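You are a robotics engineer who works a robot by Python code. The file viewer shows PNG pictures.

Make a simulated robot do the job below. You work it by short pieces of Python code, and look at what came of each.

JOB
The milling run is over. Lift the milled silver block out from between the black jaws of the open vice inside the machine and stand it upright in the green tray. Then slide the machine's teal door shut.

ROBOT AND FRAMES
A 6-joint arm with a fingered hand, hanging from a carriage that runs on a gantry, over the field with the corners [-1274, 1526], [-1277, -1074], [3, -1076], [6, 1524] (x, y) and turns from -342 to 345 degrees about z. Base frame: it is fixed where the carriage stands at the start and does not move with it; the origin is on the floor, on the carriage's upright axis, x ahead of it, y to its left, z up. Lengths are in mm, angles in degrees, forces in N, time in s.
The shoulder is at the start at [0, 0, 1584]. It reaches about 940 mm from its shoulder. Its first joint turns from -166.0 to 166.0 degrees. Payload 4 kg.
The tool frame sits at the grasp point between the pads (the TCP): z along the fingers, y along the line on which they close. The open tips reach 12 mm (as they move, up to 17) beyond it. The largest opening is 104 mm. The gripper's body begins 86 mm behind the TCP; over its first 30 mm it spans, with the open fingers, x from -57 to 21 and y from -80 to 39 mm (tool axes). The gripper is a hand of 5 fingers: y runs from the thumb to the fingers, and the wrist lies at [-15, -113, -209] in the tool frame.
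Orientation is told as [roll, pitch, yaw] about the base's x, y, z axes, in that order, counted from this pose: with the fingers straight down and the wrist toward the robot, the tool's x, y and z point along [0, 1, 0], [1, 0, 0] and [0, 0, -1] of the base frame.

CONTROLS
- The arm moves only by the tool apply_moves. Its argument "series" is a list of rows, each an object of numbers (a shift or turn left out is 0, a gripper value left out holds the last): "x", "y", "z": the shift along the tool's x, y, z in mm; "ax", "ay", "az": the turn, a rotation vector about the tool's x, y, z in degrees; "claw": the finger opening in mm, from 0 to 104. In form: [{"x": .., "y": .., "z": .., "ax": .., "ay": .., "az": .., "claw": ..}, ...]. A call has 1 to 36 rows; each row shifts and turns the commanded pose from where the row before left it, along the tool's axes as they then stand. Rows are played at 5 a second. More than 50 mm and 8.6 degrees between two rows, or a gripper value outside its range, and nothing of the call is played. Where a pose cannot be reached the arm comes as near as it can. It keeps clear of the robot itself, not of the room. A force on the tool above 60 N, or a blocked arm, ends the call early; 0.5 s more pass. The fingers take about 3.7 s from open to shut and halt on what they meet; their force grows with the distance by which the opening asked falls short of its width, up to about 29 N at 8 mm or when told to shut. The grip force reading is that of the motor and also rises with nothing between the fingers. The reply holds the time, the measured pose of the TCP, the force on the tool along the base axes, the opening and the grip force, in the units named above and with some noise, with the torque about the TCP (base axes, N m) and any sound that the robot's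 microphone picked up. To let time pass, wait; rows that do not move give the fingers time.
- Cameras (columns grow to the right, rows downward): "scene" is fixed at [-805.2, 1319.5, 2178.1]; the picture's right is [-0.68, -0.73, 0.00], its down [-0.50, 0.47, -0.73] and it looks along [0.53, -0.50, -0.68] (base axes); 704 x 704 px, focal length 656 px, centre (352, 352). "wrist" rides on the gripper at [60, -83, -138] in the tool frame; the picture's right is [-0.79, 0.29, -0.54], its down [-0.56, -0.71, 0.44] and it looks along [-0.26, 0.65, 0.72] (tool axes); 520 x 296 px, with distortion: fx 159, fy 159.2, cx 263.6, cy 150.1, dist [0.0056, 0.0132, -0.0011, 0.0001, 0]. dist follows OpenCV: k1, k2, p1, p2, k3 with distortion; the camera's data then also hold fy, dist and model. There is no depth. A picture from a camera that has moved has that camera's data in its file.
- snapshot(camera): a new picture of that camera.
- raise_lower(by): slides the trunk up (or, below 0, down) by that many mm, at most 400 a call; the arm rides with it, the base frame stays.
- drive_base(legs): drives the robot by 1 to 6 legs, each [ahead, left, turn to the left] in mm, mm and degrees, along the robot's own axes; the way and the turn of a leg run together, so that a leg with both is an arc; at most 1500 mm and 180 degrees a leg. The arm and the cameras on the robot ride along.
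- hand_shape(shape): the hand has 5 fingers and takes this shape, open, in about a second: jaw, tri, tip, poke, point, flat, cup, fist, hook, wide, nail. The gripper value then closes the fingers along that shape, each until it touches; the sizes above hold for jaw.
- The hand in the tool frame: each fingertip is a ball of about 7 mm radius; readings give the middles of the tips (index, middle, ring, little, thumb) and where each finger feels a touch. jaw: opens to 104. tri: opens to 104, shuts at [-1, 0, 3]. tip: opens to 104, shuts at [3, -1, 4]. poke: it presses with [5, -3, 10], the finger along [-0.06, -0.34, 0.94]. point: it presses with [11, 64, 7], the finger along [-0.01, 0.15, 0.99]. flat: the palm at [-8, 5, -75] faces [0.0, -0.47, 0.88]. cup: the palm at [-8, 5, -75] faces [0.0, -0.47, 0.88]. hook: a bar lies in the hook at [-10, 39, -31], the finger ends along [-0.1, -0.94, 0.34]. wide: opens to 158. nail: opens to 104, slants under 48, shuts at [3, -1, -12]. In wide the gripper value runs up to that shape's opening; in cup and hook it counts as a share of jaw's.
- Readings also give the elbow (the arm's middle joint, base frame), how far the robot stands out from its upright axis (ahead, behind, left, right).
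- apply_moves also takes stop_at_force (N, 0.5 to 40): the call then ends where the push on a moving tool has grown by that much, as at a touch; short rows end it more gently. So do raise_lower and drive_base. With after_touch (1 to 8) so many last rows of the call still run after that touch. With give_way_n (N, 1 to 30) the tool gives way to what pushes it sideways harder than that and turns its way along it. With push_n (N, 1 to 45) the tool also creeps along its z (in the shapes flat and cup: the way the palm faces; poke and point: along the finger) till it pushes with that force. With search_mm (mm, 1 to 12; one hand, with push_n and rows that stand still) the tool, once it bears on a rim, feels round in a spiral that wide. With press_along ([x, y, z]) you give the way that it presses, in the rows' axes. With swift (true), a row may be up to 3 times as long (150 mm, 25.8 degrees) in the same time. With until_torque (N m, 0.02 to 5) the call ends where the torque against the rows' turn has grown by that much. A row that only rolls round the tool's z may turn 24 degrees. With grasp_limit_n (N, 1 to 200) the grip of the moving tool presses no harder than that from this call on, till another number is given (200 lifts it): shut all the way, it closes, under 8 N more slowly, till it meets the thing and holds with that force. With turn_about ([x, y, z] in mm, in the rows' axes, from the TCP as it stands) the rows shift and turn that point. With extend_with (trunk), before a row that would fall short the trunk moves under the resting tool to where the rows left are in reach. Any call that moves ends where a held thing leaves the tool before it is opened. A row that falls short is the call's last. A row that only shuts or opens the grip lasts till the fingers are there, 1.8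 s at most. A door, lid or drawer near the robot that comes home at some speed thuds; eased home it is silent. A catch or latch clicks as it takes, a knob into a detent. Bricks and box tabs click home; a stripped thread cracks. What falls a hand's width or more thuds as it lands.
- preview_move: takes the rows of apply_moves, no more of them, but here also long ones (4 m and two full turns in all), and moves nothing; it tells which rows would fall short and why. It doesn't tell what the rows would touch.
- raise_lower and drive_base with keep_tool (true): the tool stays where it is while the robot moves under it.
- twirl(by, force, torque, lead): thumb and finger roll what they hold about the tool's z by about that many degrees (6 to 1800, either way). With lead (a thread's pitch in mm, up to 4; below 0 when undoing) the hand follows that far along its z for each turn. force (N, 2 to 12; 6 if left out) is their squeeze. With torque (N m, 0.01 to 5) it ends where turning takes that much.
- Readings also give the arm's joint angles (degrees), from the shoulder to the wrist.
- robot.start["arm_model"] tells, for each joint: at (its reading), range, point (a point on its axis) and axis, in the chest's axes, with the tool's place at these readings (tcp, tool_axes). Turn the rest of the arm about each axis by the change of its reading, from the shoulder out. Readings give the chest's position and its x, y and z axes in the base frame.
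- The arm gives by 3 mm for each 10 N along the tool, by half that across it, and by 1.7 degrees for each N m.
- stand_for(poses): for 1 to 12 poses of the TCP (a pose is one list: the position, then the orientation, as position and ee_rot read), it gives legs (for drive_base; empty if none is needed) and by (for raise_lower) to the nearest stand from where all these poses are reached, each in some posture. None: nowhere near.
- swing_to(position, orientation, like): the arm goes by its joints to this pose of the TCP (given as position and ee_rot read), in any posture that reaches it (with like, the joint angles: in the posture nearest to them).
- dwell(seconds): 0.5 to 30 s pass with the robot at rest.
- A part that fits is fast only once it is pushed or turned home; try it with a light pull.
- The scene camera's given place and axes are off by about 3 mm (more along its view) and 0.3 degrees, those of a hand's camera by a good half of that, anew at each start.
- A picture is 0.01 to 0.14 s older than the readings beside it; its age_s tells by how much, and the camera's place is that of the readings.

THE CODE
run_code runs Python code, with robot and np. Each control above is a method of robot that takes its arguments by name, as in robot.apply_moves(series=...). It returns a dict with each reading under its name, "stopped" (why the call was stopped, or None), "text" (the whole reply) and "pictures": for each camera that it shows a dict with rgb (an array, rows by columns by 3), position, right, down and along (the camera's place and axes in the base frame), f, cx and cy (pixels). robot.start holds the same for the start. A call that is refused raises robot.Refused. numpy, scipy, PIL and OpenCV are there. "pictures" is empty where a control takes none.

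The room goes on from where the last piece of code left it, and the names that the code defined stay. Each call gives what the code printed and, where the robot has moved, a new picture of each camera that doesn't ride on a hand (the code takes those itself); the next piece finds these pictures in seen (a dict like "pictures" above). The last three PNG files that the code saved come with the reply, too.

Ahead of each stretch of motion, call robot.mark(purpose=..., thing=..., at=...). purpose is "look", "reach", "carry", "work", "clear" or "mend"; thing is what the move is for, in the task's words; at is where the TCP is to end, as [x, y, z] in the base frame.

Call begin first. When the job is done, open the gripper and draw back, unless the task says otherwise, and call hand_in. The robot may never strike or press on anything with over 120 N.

Request:
begin()

```text
The code runs in /workdir/runs/start0.
time: 0.0
position: [348.4, 254.3, 981.0]
ee_rot: [0.0, 0.1, 0.1]
ft_force: [0.1, -0.5, -0.5]
torque: [0.04, 0.01, -0.03]
width: 104.1
grasp_force: 0.1
shape: jaw
fingertips: [[11.1, 57.9, 3.0], [-9.7, 59.8, 4.1], [-31.4, 59.2, 0.0], [-55.0, 55.5, -18.2], [-0.7, -59.6, 1.6]]
joint angles: [-57.4, 0.9, 0.0, 92.9, 61.8, -54.9, -5.5]
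elbow: [23.1, 35.4, 1208.6]
trunk travel left (down, up): [-535.0, 63.0]
robot x, y, heading: [0.2, 1.8, -0.1]
stands out: [424.0, 98.0, 333.0, 98.0]
chest position: [-0.6, -0.8, 1584.1]
chest axes: [[1.0, 0.0, 0.0], [0.0, 1.0, 0.0], [0.0, 0.0, 1.0]]
at 0 s; pictures: scene
```

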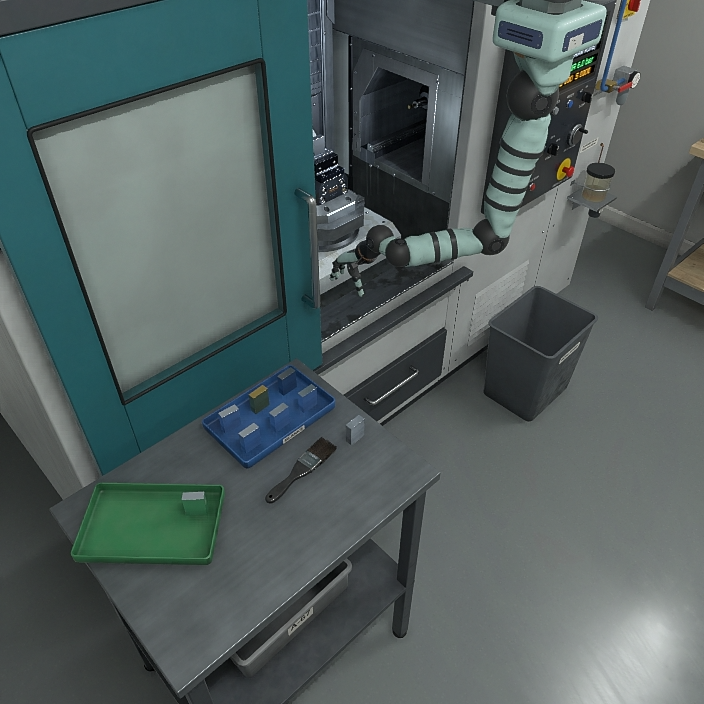

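```python
from PIL import Image
import json
print(robot.start.keys())
for k,v in robot.start.items():
    if k not in('pictures',): print(k, v)
s=robot.snapshot(camera='scene'); w=robot.snapshot(camera='wrist')
print(s.keys()); 
for r in (s,w):
    for c,p in r['pictures'].items():
        print(c,{k:v for k,v in p.items() if k!='rgb'})
S0=s['pictures']['scene']; W0=w['pictures']['wrist']
Image.fromarray(W0['rgb']).resize((1560,888),Image.LANCZOS).save('w.png')
Image.fromarray(S0['rgb']).crop((260,110,480,330)).resize((1100,1100),Image.LANCZOS).save('s1.png')
Image.fromarray(S0['rgb']).crop((50,340,400,600)).resize((1400,1040),Image.LANCZOS).save('s2.png')
```

```text
dict_keys(['stopped', 'text', 'time', 'position', 'ee_rot', 'ft_force', 'torque', 'width', 'grasp_force', 'shape', 'fingertips', 'joint angles', 'elbow', 'trunk travel left (down, up)', 'robot x, y, heading', 'stands out', 'chest position', 'chest axes', 'pictures', 'arm_model'])
stopped None
text time: 0.0
position: [348.4, 254.3, 981.0]
ee_rot: [0.0, 0.1, 0.1]
ft_force: [0.1, -0.5, -0.5]
torque: [0.04, 0.01, -0.03]
width: 104.1
grasp_force: 0.1
shape: jaw
fingertips: [[11.1, 57.9, 3.0], [-9.7, 59.8, 4.1], [-31.4, 59.2, 0.0], [-55.0, 55.5, -18.2], [-0.7, -59.6, 1.6]]
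joint angles: [-57.4, 0.9, 0.0, 92.9, 61.8, -54.9, -5.5]
elbow: [23.1, 35.4, 1208.6]
trunk travel left (down, up): [-535.0, 63.0]
robot x, y, heading: [0.2, 1.8, -0.1]
stands out: [424.0, 98.0, 333.0, 98.0]
chest position: [-0.6, -0.8, 1584.1]
chest axes: [[1.0, 0.0, 0.0], [0.0, 1.0, 0.0], [0.0, 0.0, 1.0]]
time 0.0
position [348.4, 254.3, 981.0]
ee_rot [0.0, 0.1, 0.1]
ft_force [0.1, -0.5, -0.5]
torque [0.04, 0.01, -0.03]
width 104.1
grasp_force 0.1
shape jaw
fingertips [[11.1, 57.9, 3.0], [-9.7, 59.8, 4.1], [-31.4, 59.2, 0.0], [-55.0, 55.5, -18.2], [-0.7, -59.6, 1.6]]
joint angles [-57.4, 0.9, 0.0, 92.9, 61.8, -54.9, -5.5]
elbow [23.1, 35.4, 1208.6]
trunk travel left (down, up) [-535.0, 63.0]
robot x, y, heading [0.2, 1.8, -0.1]
stands out [424.0, 98.0, 333.0, 98.0]
chest position [-0.6, -0.8, 1584.1]
chest axes [[1.0, 0.0, 0.0], [0.0, 1.0, 0.0], [0.0, 0.0, 1.0]]
arm_model {'at': [-57.37, 0.86, 0.0, 92.89, 61.82, -54.9, -5.5], 'range': [[-164.0, 164.0], [-66.0, 124.0], [0.0, 0.0], [2.0, 147.0], [-84.0, 84.0], [-115.0, 115.0], [-172.0, 172.0]], 'point': [[0.0, 0.0, 102.8], [0.0, 0.0, 0.0], [0.9, 1.4, -112.7], [23.3, 36.4, -375.3], [157.0, 245.1, -396.6], [234.8, 239.0, -394.2], [277.0, 239.0, -450.1]], 'axis': [[0.0, 0.0, -1.0], [0.8421, -0.5393, 0.0], [0.0, 0.0, 0.0], [0.8421, -0.5393, 0.0], [0.0353, 0.0551, -0.9979], [-0.0766, -0.9954, -0.0577], [0.6018, 0.0, -0.7986]], 'slides': [False, False, False, False, False, False, False], 'tcp': [348.3, 254.0, -603.4], 'tool_axes': [[0.0001, 1.0, 0.0], [1.0, -0.0001, 0.0], [0.0, 0.0, -1.0]]}
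dict_keys(['stopped', 'text', 'taken', 'pictures'])
scene {'position': array([-805.2, 1319.5, 2178.1]), 'right': array([-0.6813, -0.732 ,  0.    ]), 'down': array([-0.5006,  0.4659, -0.7296]), 'along': array([ 0.5341, -0.4971, -0.6838]), 'f': 656.4, 'cx': 352.0, 'cy': 352.0, 'age_s': 0.104}
wrist {'position': array([ 266.2,  315.1, 1118.6]), 'right': array([ 0.2894, -0.7874,  0.5443]), 'down': array([-0.7058, -0.5597, -0.4343]), 'along': array([ 0.6466, -0.2584, -0.7177]), 'f': 159.0, 'cx': 263.6, 'cy': 150.1, 'fy': 159.2, 'dist': array([ 0.0056,  0.0132, -0.0011,  0.0001,  0.    ]), 'model': 'radial', 'age_s': 0.104}
at 0 s; pictures: w.png, s1.png, s2.png
```

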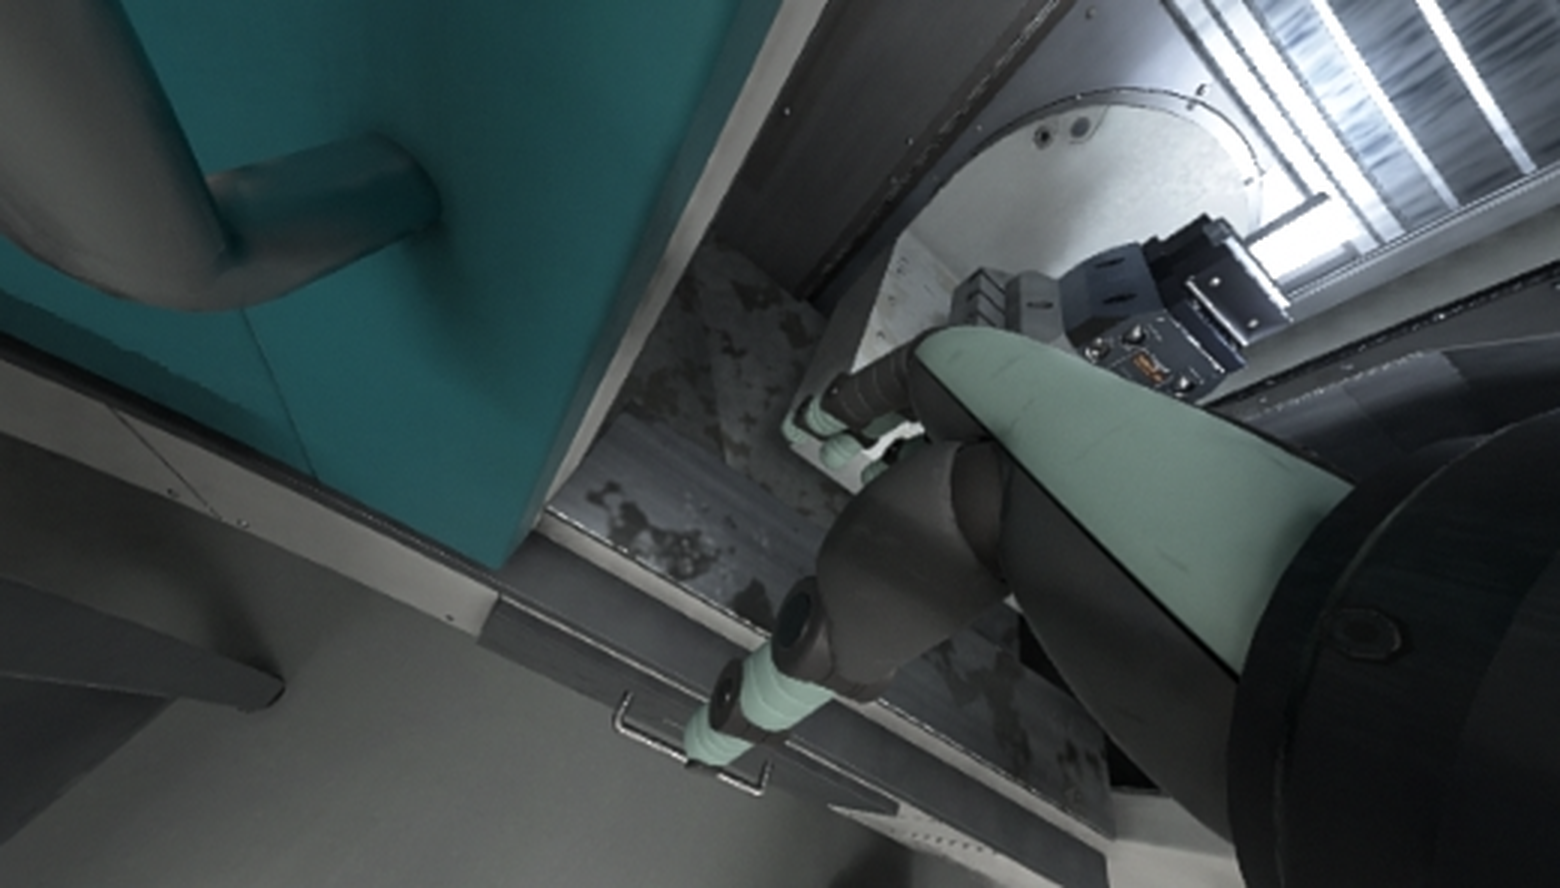

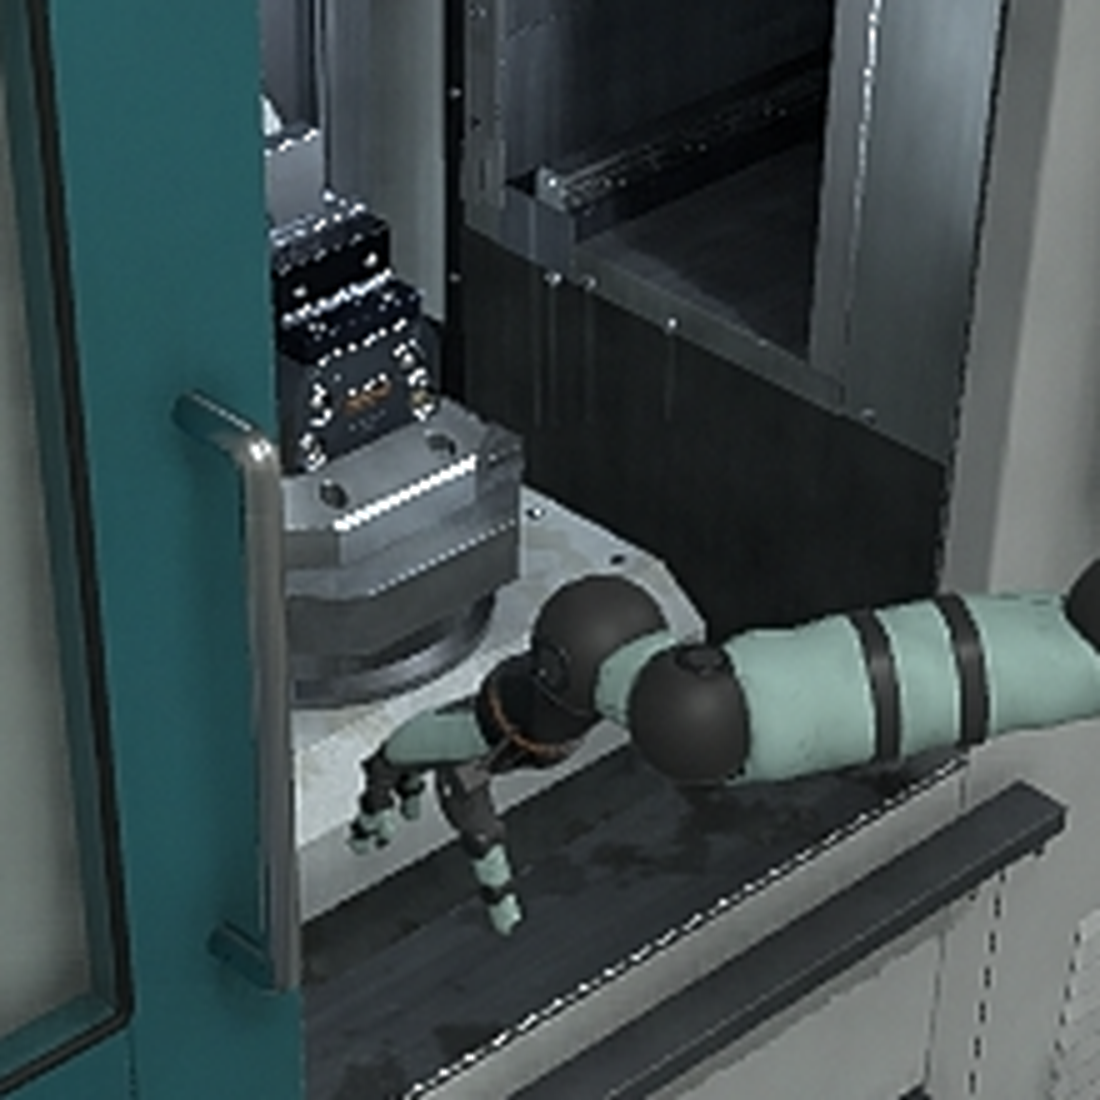

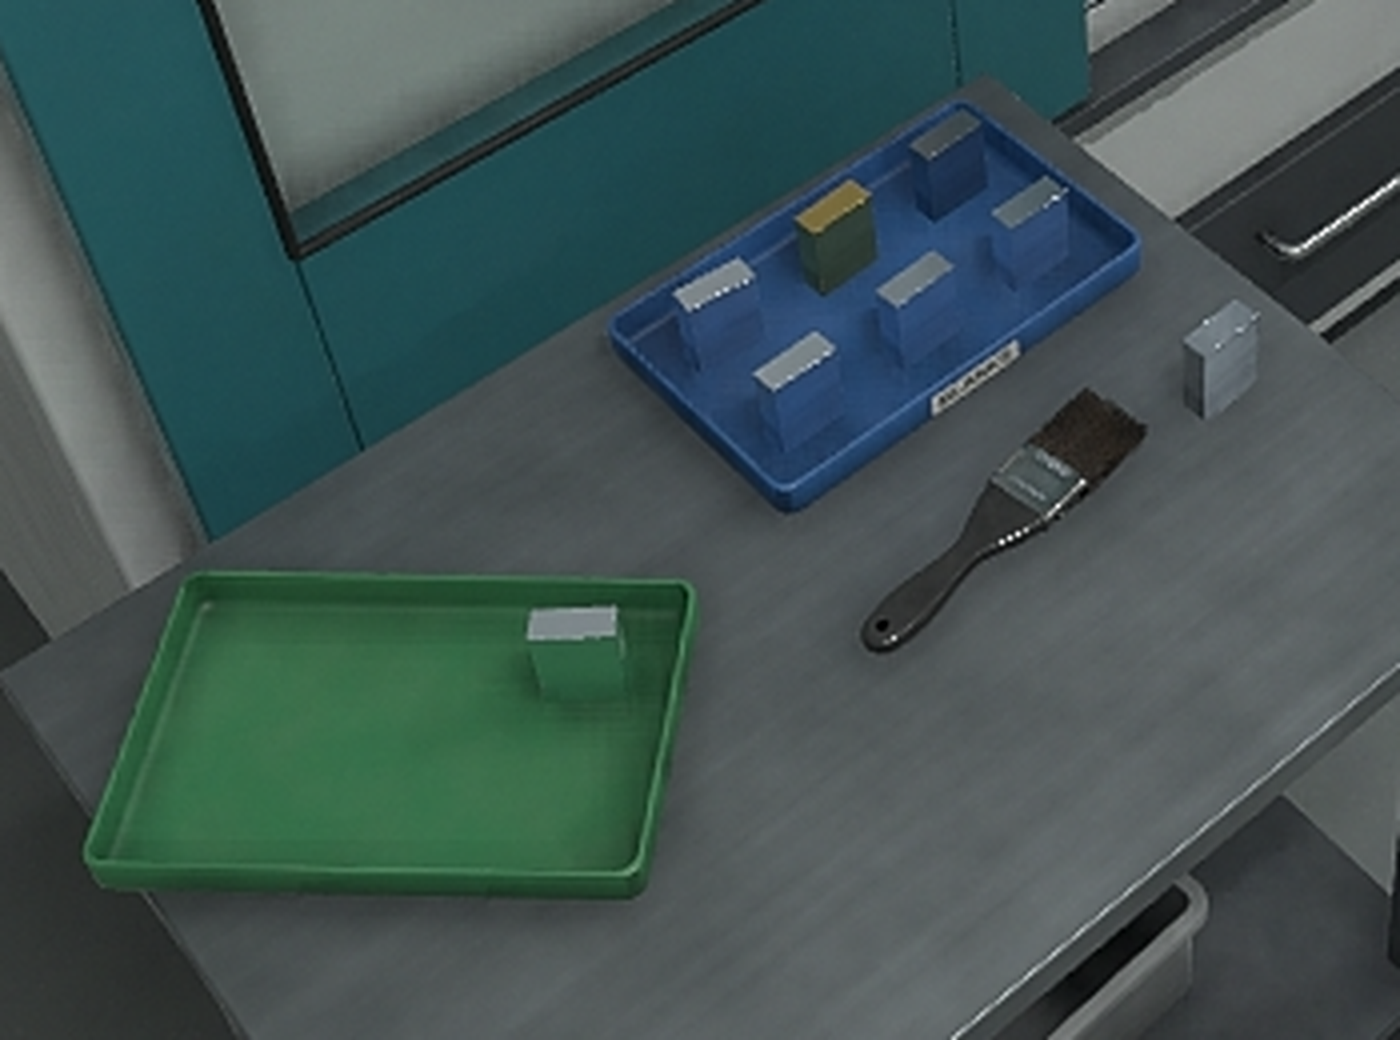

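```python
import cv2
from scipy.spatial.transform import Rotation as Rot
from PIL import ImageDraw
def camR(p): return np.stack([p['right'],p['down'],p['along']],1)
def Kd(p):
    K=np.array([[p['f'],0,p['cx']],[0,p.get('fy',p['f']),p['cy']],[0,0,1.]]); d=np.array(p.get('dist',np.zeros(5)),float); return K,d
def ray(p,u,v):
    K,d=Kd(p)
    x=cv2.undistortPoints(np.array([[[u,v]]],float),K,d)[0,0]
    r=camR(p)@np.array([x[0],x[1],1.]); return np.array(p['position'],float), r/np.linalg.norm(r)
def proj(p,X):
    X=np.atleast_2d(np.array(X,float)); K,d=Kd(p)
    c=(X-p['position'])@camR(p)
    return cv2.projectPoints(c,np.zeros(3),np.zeros(3),K,d)[0][:,0]
def onplane(p,u,v,ax,val):
    o,r=ray(p,u,v); return o+r*(val-o[ax])/r[ax]
def tri(obs):
    A=np.zeros((3,3));b=np.zeros(3);rs=[]
    for p,u,v in obs:
        o,r=ray(p,u,v);M=np.eye(3)-np.outer(r,r);A+=M;b+=M@o;rs.append((o,M))
    X=np.linalg.solve(A,b); return X.round(1),[round(float(np.linalg.norm(M@(X-o))),1) for o,M in rs]
def zoom(p,box,sc,name,grid=10,pts=None,gam=1.0):
    im=p['rgb'] if isinstance(p,dict) else p
    if gam!=1: im=(255*(im/255.)**gam).astype(np.uint8)
    x0,y0,x1,y1=box
    I=Image.fromarray(im).crop(box).resize(((x1-x0)*sc,(y1-y0)*sc),Image.BICUBIC)
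    D=ImageDraw.Draw(I)
    if grid:
        for x in range((x0//grid+1)*grid,x1,grid):
            X=(x-x0+.5)*sc; D.line([(X,0),(X,8)],fill=(255,255,0)); D.text((X+2,8),str(x),fill=(255,255,0))
            for y in range((y0//grid+1)*grid,y1,grid):
                Y=(y-y0+.5)*sc; D.ellipse([X-1,Y-1,X+1,Y+1],fill=(255,255,0))
        for y in range((y0//grid+1)*grid,y1,grid):
            Y=(y-y0+.5)*sc; D.line([(0,Y),(8,Y)],fill=(255,255,0)); D.text((10,Y-5),str(y),fill=(255,255,0))
    if pts is not None:
        for u,v in pts:
            X=(u-x0+.5)*sc;Y=(v-y0+.5)*sc; D.ellipse([X-3,Y-3,X+3,Y+3],outline=(255,0,0))
    I.save(name)
zoom(S0,(300,120,380,230),11,'a.png',gam=0.7)
zoom(W0,(340,45,470,145),10,'b.png',gam=0.8)
Image.fromarray(S0['rgb']).resize((1408,1408),Image.LANCZOS).save('c.png')
```

```text
at 0 s; pictures: a.png, b.png, c.png
```

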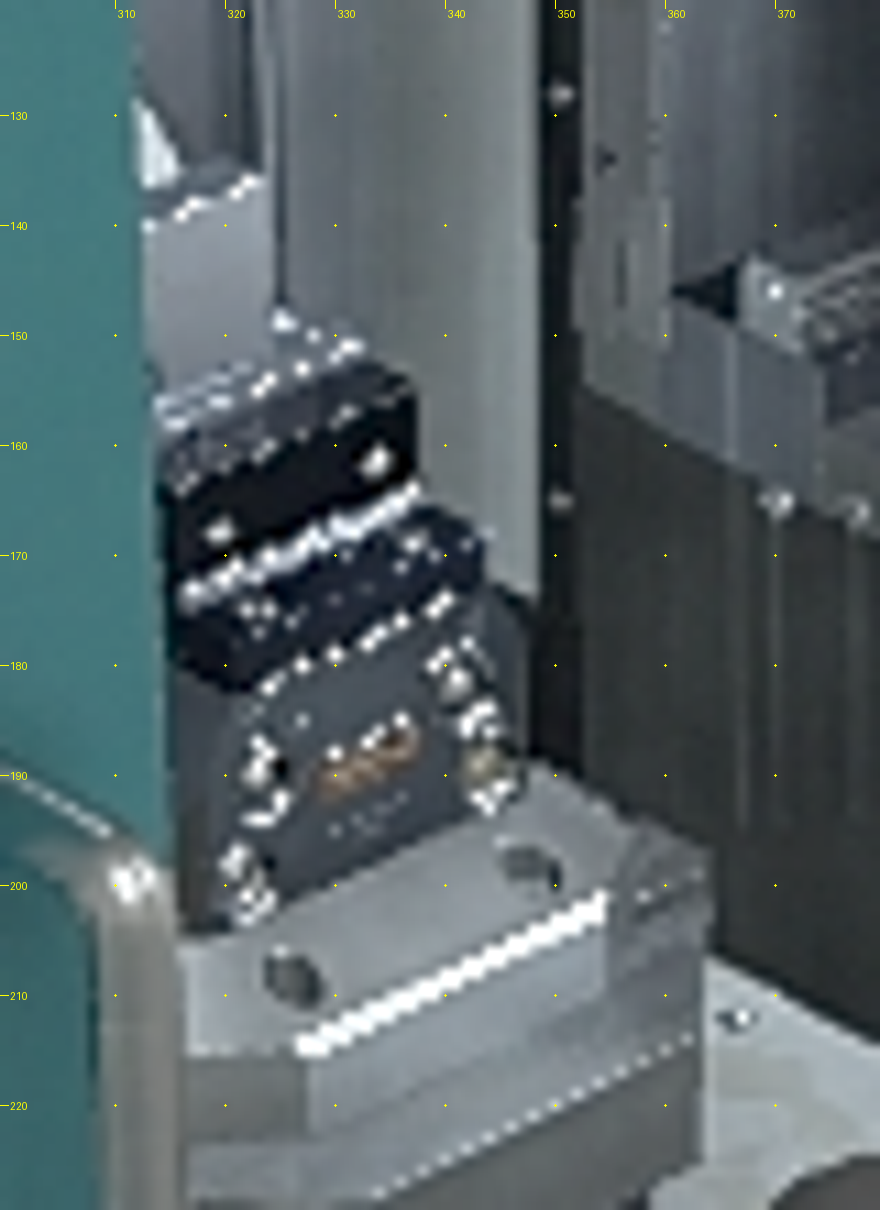

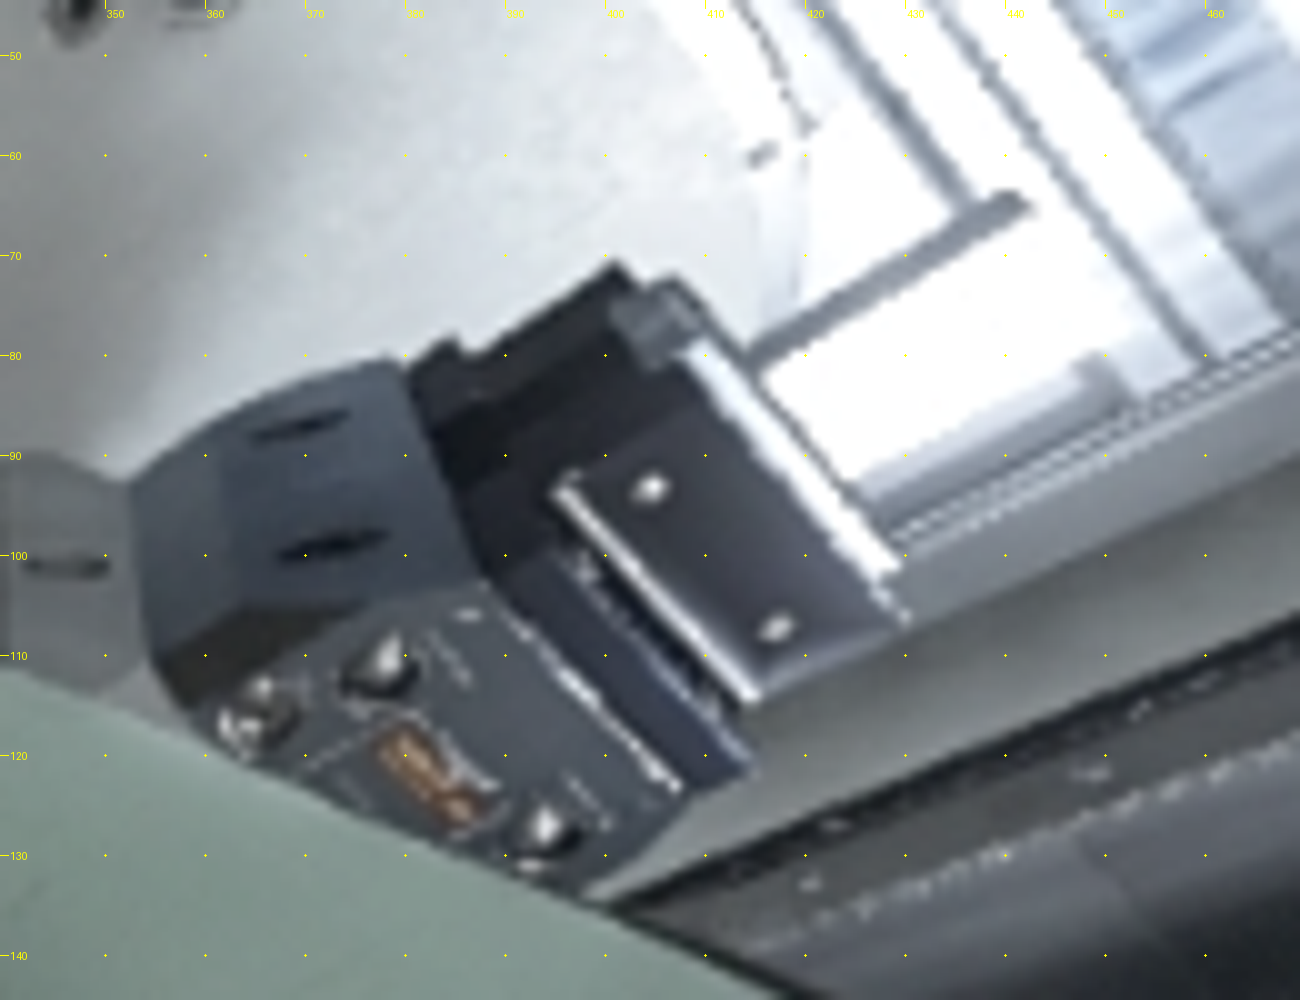

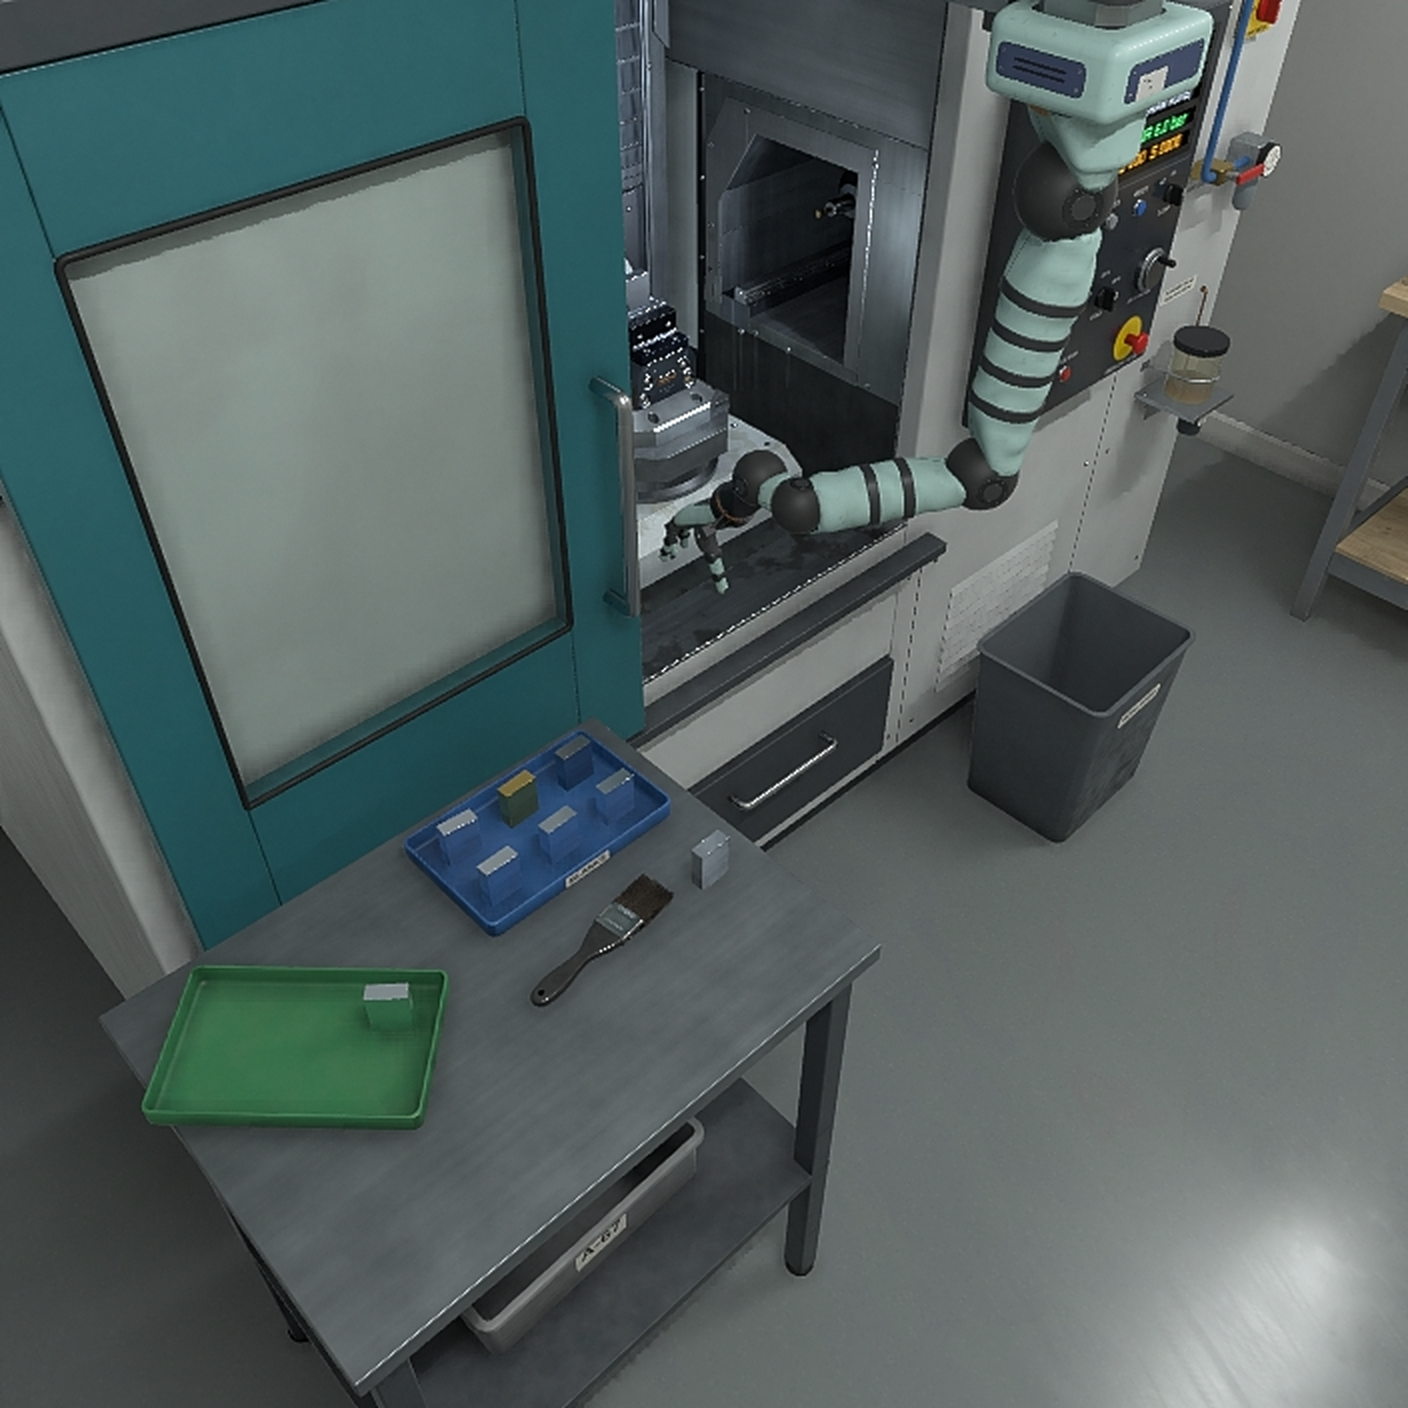

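```python
print('screwL',tri([(S0,319.4,167.8),(W0,404.6,93.2)]))
print('screwR',tri([(S0,333.7,161.4),(W0,417.2,107.2)]))
print('logo',tri([(S0,332.7,189),(W0,382.5,122.3)]))
print('block top right front',tri([(S0,323.6,135.4),(W0,451.5,80)]))
print('door corner',tri([(S0,321.6,366),(W0,166.3,189.6)]))
print('handle lower root',tri([(S0,305.5,298),(W0,133,60)]))
print('drawer handle L',tri([(S0,367,400),(W0,208.5,230.5)]))
print('drawer handle R',tri([(S0,412.5,368),(W0,255.5,253.5)]))
print('tcp proj',proj(S0,[348.4,254.3,981]))
for n,(u,v) in dict(leg=(400,634),leg2=(148,668),bin=(529,420),mach=(570,285),mach2=(384,424)).items(): print(n,onplane(S0,u,v,2,0).round())
print('table leg wrist',onplane(W0,90,232,2,0))
zoom(S0,(280,170,340,380),6,'a.png')
zoom(W0,(0,0,260,240),5,'b.png',gam=0.7,grid=20)
zoom(S0,(300,0,520,380),4,'c.png',gam=0.7,grid=20)
```

```text
screwL (array([ 827.6,  -47.8, 1073.6]), [3.3, 3.3])
screwR (array([ 827.2, -115.2, 1074.2]), [3.4, 3.4])
logo (array([798.6, -83.7, 988.9]), [4.2, 4.2])
block top right front (array([ 870.8, -112.7, 1157.9]), [6.4, 6.4])
door corner (array([380.2, 348.1, 681. ]), [2.7, 2.7])
handle lower root (array([372.7, 405.5, 998.7]), [0.8, 0.8])
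drawer handle L (array([395.8, 127.9, 343.7]), [2.9, 2.9])
drawer handle R (array([ 398.1, -127.8,  339.7]), [2.0, 2.0])
tcp proj [[349.92098827 285.04263424]]
leg [-217.  554.    0.]
leg2 [ 257. 1224.    0.]
bin [  51. -534.    0.]
mach [  478. -1496.     0.]
mach2 [467. -54.   0.]
table leg wrist [256.58333559 533.69580676   0.        ]
at 0 s; pictures: a.png, b.png, c.png
```

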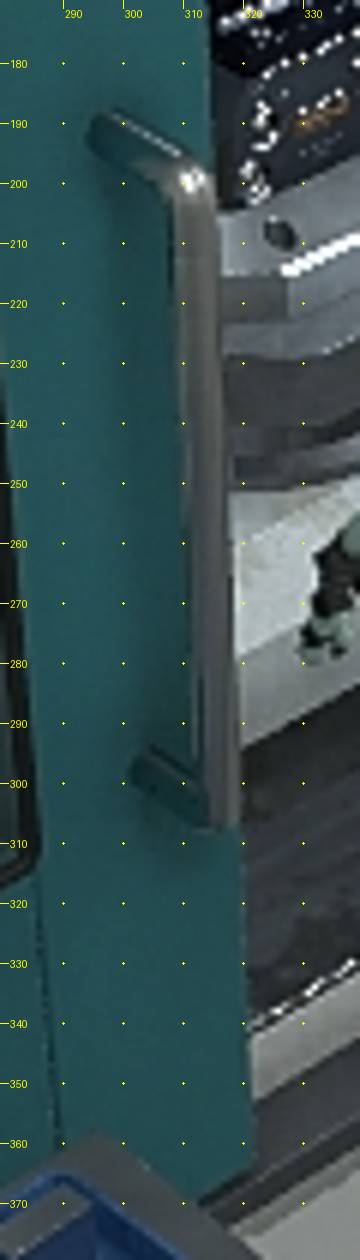

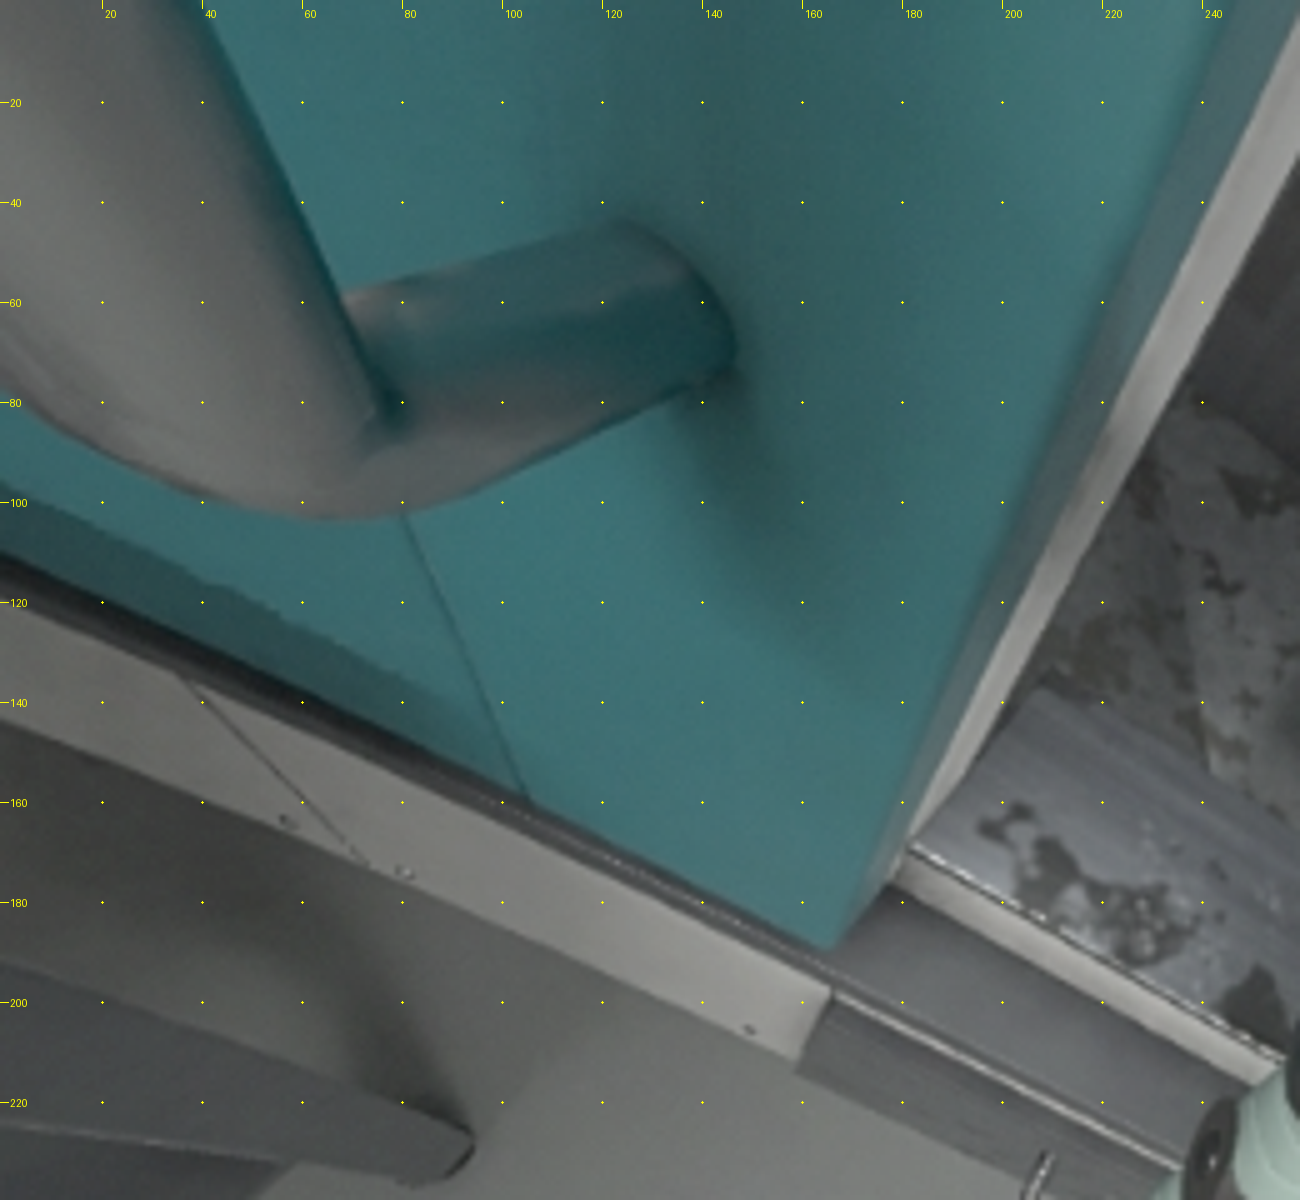

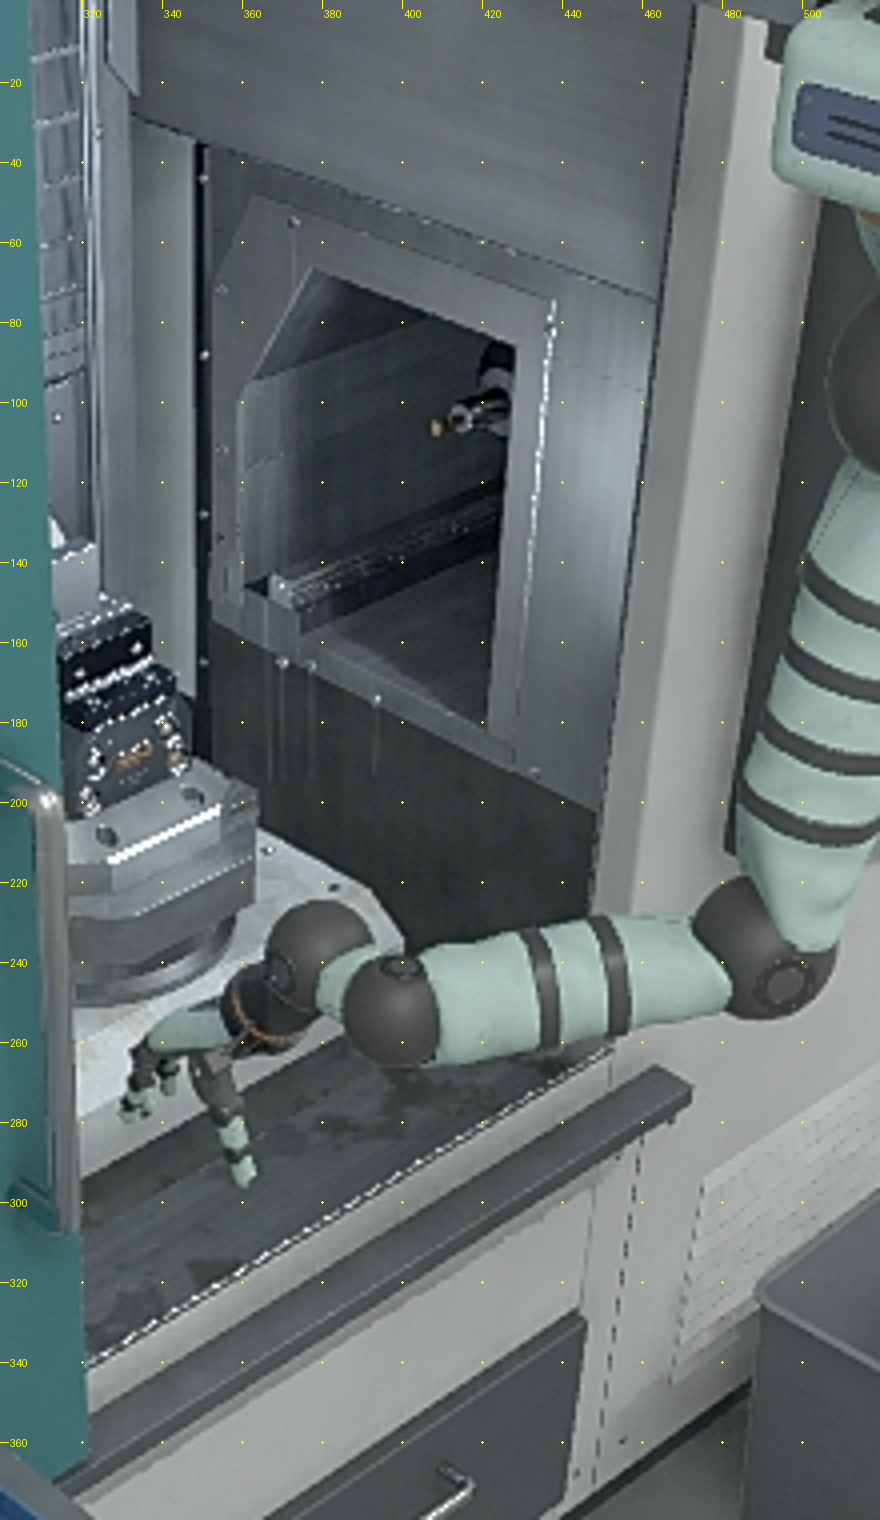

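```python
cs=[(49.5,509.5),(296,358.5),(440,474),(180,694)]
for h in (750,800,850,900):
    P=np.array([onplane(S0,u,v,2,h) for u,v in cs]); print(h,P[:,:2].round().tolist(),P.mean(0).round())
zoom(S0,(170,475,230,530),18,'a.png',grid=5)
zoom(S0,(335,405,380,455),18,'b.png',grid=5)
zoom(S0,(360,460,460,650),6,'c.png',gam=0.6)
# door plane x=376
for n,(u,v) in dict(hroot_up=(297,191),hroot_lo=(304.5,297),edge_top=(307,0),edge_bot=(321.6,364),left=(101,472),left2=(0,245)).items(): print(n,onplane(S0,u,v,0,376).round())
for n,(u,v) in dict(bar_up=(312,200),bar_lo=(316,304)).items(): print(n,onplane(S0,u,v,1,405).round())
for x in (376,410,420,430):
  print(x,[ (n,onplane(S0,u,v,0,x).round().tolist()) for n,(u,v) in dict(railend=(472,271),jamb_in=(473,2),jamb_out=(485,10),sill_r=(452,262),sill_l=(322,340)).items()])
```

```text
750 [[405.0, 1240.0], [408.0, 431.0], [-196.0, 433.0], [-199.0, 1236.0]] [105. 835. 750.]
800 [[363.0, 1243.0], [366.0, 462.0], [-217.0, 464.0], [-220.0, 1238.0]] [ 73. 852. 800.]
850 [[320.0, 1245.0], [323.0, 493.0], [-238.0, 495.0], [-241.0, 1241.0]] [ 41. 869. 850.]
900 [[278.0, 1248.0], [281.0, 524.0], [-260.0, 526.0], [-262.0, 1244.0]] [  9. 886. 900.]
hroot_up [ 376.  410. 1343.]
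hroot_lo [ 376.  407. 1002.]
edge_top [ 376.  350. 1771.]
edge_bot [376. 354. 698.]
left [ 376. 1098.  805.]
left2 [ 376. 1102. 1498.]
bar_up [ 323.  405. 1338.]
bar_lo [ 327.  405. 1004.]
376 [('railend', [376.0, -406.0, 690.0]), ('jamb_in', [376.0, -220.0, 1663.0]), ('jamb_out', [376.0, -278.0, 1632.0]), ('sill_r', [376.0, -273.0, 796.0]), ('sill_l', [376.0, 349.0, 799.0])]
410 [('railend', [410.0, -455.0, 647.0]), ('jamb_in', [410.0, -265.0, 1648.0]), ('jamb_out', [410.0, -324.0, 1616.0]), ('sill_r', [410.0, -318.0, 756.0]), ('sill_l', [410.0, 321.0, 760.0])]
420 [('railend', [420.0, -470.0, 635.0]), ('jamb_in', [420.0, -278.0, 1643.0]), ('jamb_out', [420.0, -337.0, 1612.0]), ('sill_r', [420.0, -332.0, 745.0]), ('sill_l', [420.0, 312.0, 748.0])]
430 [('railend', [430.0, -485.0, 622.0]), ('jamb_in', [430.0, -291.0, 1639.0]), ('jamb_out', [430.0, -351.0, 1607.0]), ('sill_r', [430.0, -345.0, 733.0]), ('sill_l', [430.0, 304.0, 736.0])]
at 0 s; pictures: a.png, b.png, c.png
```

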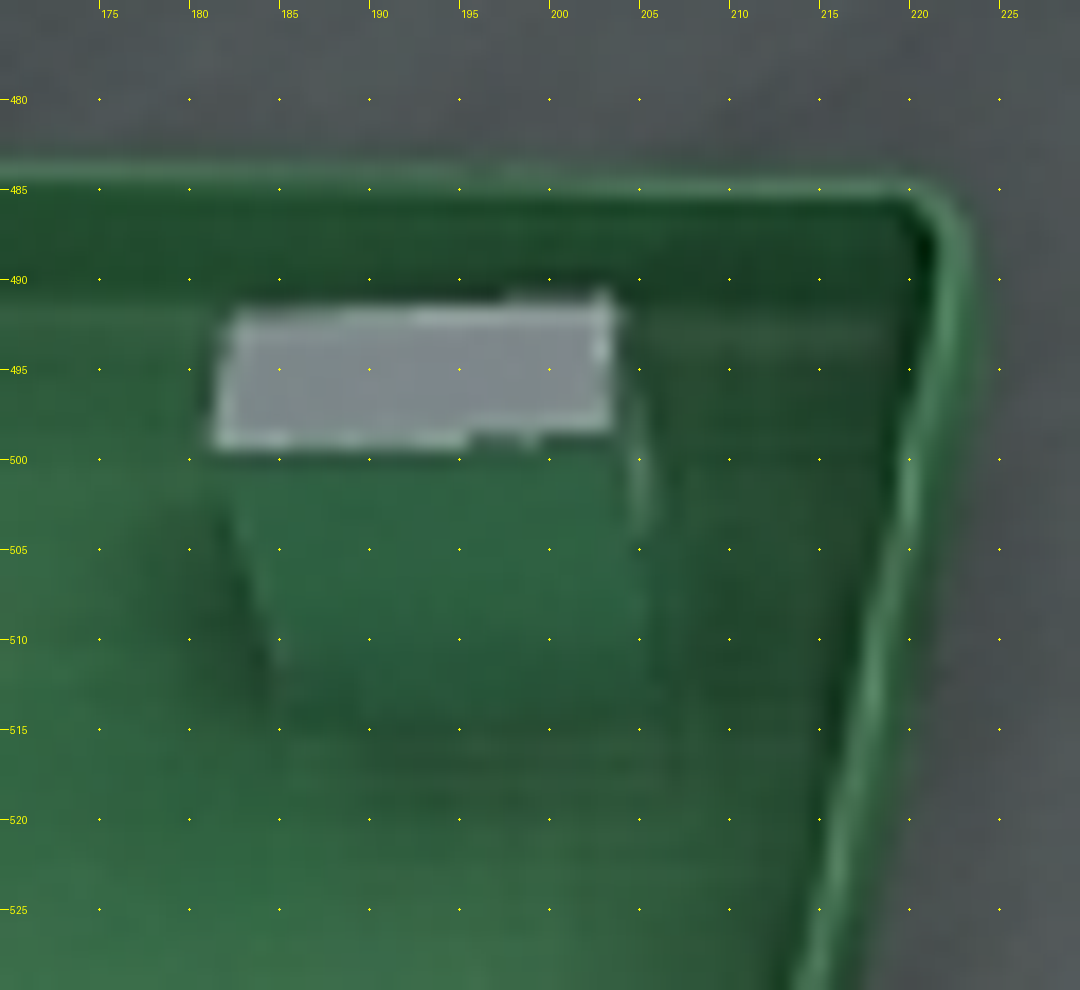

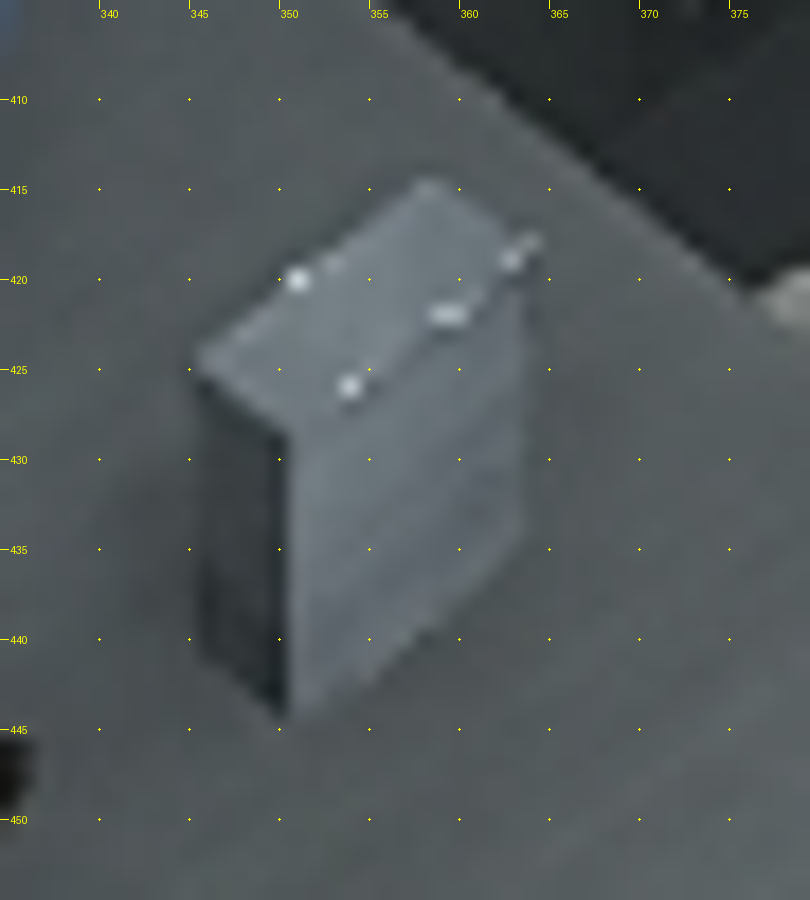

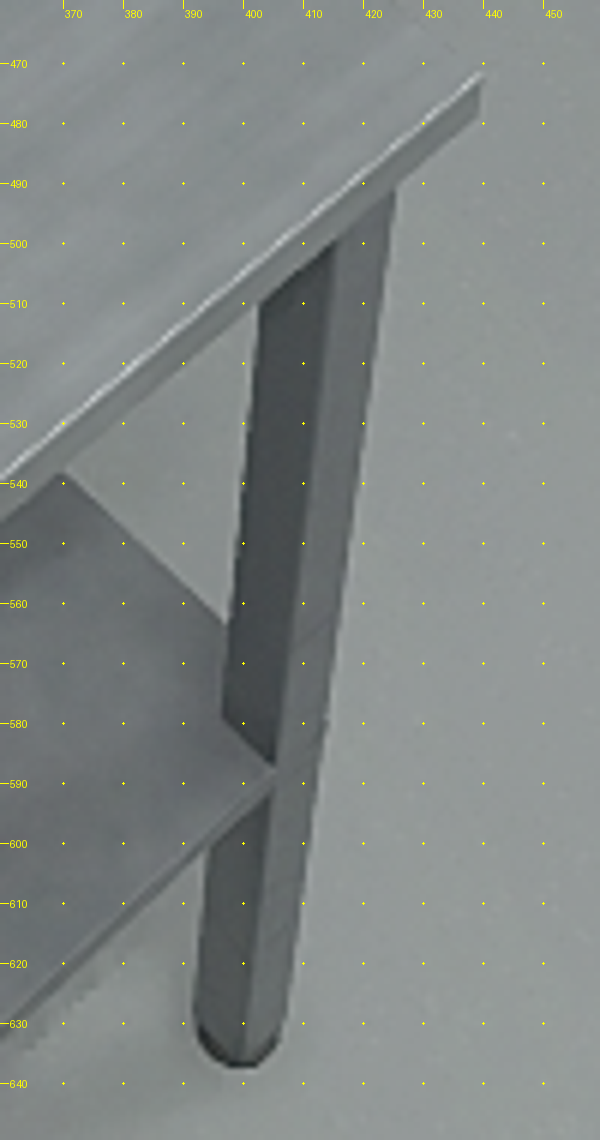

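```python
print(onplane(S0,399,630.5,2,0))
zoom(S0,(120,630,230,704),10,'a.png',gam=0.5)
from scipy.optimize import least_squares
for h in (860,880):
    b=onplane(S0,350.4,444.6,2,h)
    r=least_squares(lambda z: proj(S0,[b[0],b[1],z[0]])[0]-[350.5,428.5],[h+50]); zt=r.x[0]
    T=np.array([onplane(S0,u,v,2,zt) for u,v in [(350.5,428.5),(345,424.3),(358.2,414.2),(364,418)]])
    print(h,'H',zt-h,np.linalg.norm(T-np.roll(T,1,0),axis=1))
    b=onplane(S0,185.3,514.5,2,h+3)
    r=least_squares(lambda z: proj(S0,[b[0],b[1],z[0]])[0]-[181.2,499.6],[h+50]); zt=r.x[0]
    T=np.array([onplane(S0,u,v,2,zt) for u,v in [(181.2,499.6),(182.2,491.7),(203.8,491),(203.5,498.6)]])
    print(h,'H',zt-h-3,np.linalg.norm(T-np.roll(T,1,0),axis=1),T.mean(0))
    print('tray rim',[onplane(S0,u,v,2,h+25).round().tolist() for u,v in [(96,483),(223,485),(211,559),(71,555)]])
AM=robot.start['arm_model']
q0=np.array(AM['at']);PT=np.array(AM['point']);AX=np.array(AM['axis']);RG=np.array(AM['range'])
TA=np.array(AM['tool_axes']).T
def fk(q,chest=(0,0,1584.),hd=0):
    R=np.eye(3);t=np.zeros(3);pts=[]
    for i in range(7):
        pts.append(R@PT[i]+t)
        if np.linalg.norm(AX[i])<.5: continue
        Ri=Rot.from_rotvec(AX[i]/np.linalg.norm(AX[i])*np.radians(q[i]-q0[i])).as_matrix()
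        t=t+R@(PT[i]-Ri@PT[i]);R=R@Ri
    H=Rot.from_euler('z',hd,degrees=True).as_matrix();c=np.array(chest,float)
    return H@(R@np.array(AM['tcp'])+t)+c,H@R@TA,np.array(pts)@H.T+c
R0=np.array([[0,1,0],[1,0,0],[0,0,-1.]]).T
def rpy2R(e): return Rot.from_euler('xyz',e,degrees=True).as_matrix()@R0
def R2rpy(R): return Rot.from_matrix(R@R0.T).as_euler('xyz',degrees=True)
IDX=[0,1,3,4,5,6]
def ik(p,R,qi,chest=(0,0,1584.),hd=0):
    def full(x):
        q=np.zeros(7);q[IDX]=x;return q
    def f(x):
        P,RR,_=fk(full(x),chest,hd); return np.r_[P-p,200*Rot.from_matrix(RR@R.T).as_rotvec()]
    x0=np.clip(np.array(qi,float)[IDX],RG[IDX,0]+.01,RG[IDX,1]-.01)
    r=least_squares(f,x0,bounds=(RG[IDX,0],RG[IDX,1]),max_nfev=60)
    return full(r.x),float(np.linalg.norm(r.fun))
print(fk(q0))
for n,(u,v) in dict(tl_front=(443,65.3),tl_back=(440.3,63),bl=(415.3,82),br=(427.5,96.5),tr=(452,82)).items():
    print(n,onplane(W0,u,v,0,865).round(1))
```

```text
[-206.77680587  548.03451619    0.        ]
860 H 63.061322652674676 [48.45097778 19.41203741 47.24967812 19.34861579]
860 H 59.23048363900659 [49.95290501 21.31748671 48.97553091 20.66104818] [ 74.15282298 995.03563952 922.23048364]
tray rim [[286.0, 1135.0, 885.0], [76.0, 917.0, 885.0], [-66.0, 1047.0, 885.0], [149.0, 1263.0, 885.0]]
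880 H 62.10447077655829 [47.71581387 19.11749166 46.53274195 19.05503236]
880 H 58.32970826590224 [49.19322278 20.99329103 48.23071256 20.34683561] [ 60.77965254 999.97008344 941.32970827]
tray rim [[269.0, 1137.0, 905.0], [62.0, 923.0, 905.0], [-77.0, 1051.0, 905.0], [134.0, 1264.0, 905.0]]
(array([348.3, 254. , 980.6]), array([[ 1.e-04,  1.e+00,  0.e+00],
       [ 1.e+00, -1.e-04,  0.e+00],
       [ 0.e+00,  0.e+00, -1.e+00]]), array([[0.0000e+00, 0.0000e+00, 1.6868e+03],
       [0.0000e+00, 0.0000e+00, 1.5840e+03],
       [9.0000e-01, 1.4000e+00, 1.4713e+03],
       [2.3300e+01, 3.6400e+01, 1.2087e+03],
       [1.5700e+02, 2.4510e+02, 1.1874e+03],
       [2.3480e+02, 2.3900e+02, 1.1898e+03],
       [2.7700e+02, 2.3900e+02, 1.1339e+03]]))
tl_front [ 865.   -59.9 1162.4]
tl_back [ 865.   -49.1 1161.2]
bl [ 865.   -60.5 1104.8]
br [ 865.  -129.3 1104.6]
tr [ 865.  -123.3 1157.3]
at 0 s; pictures: a.png
```

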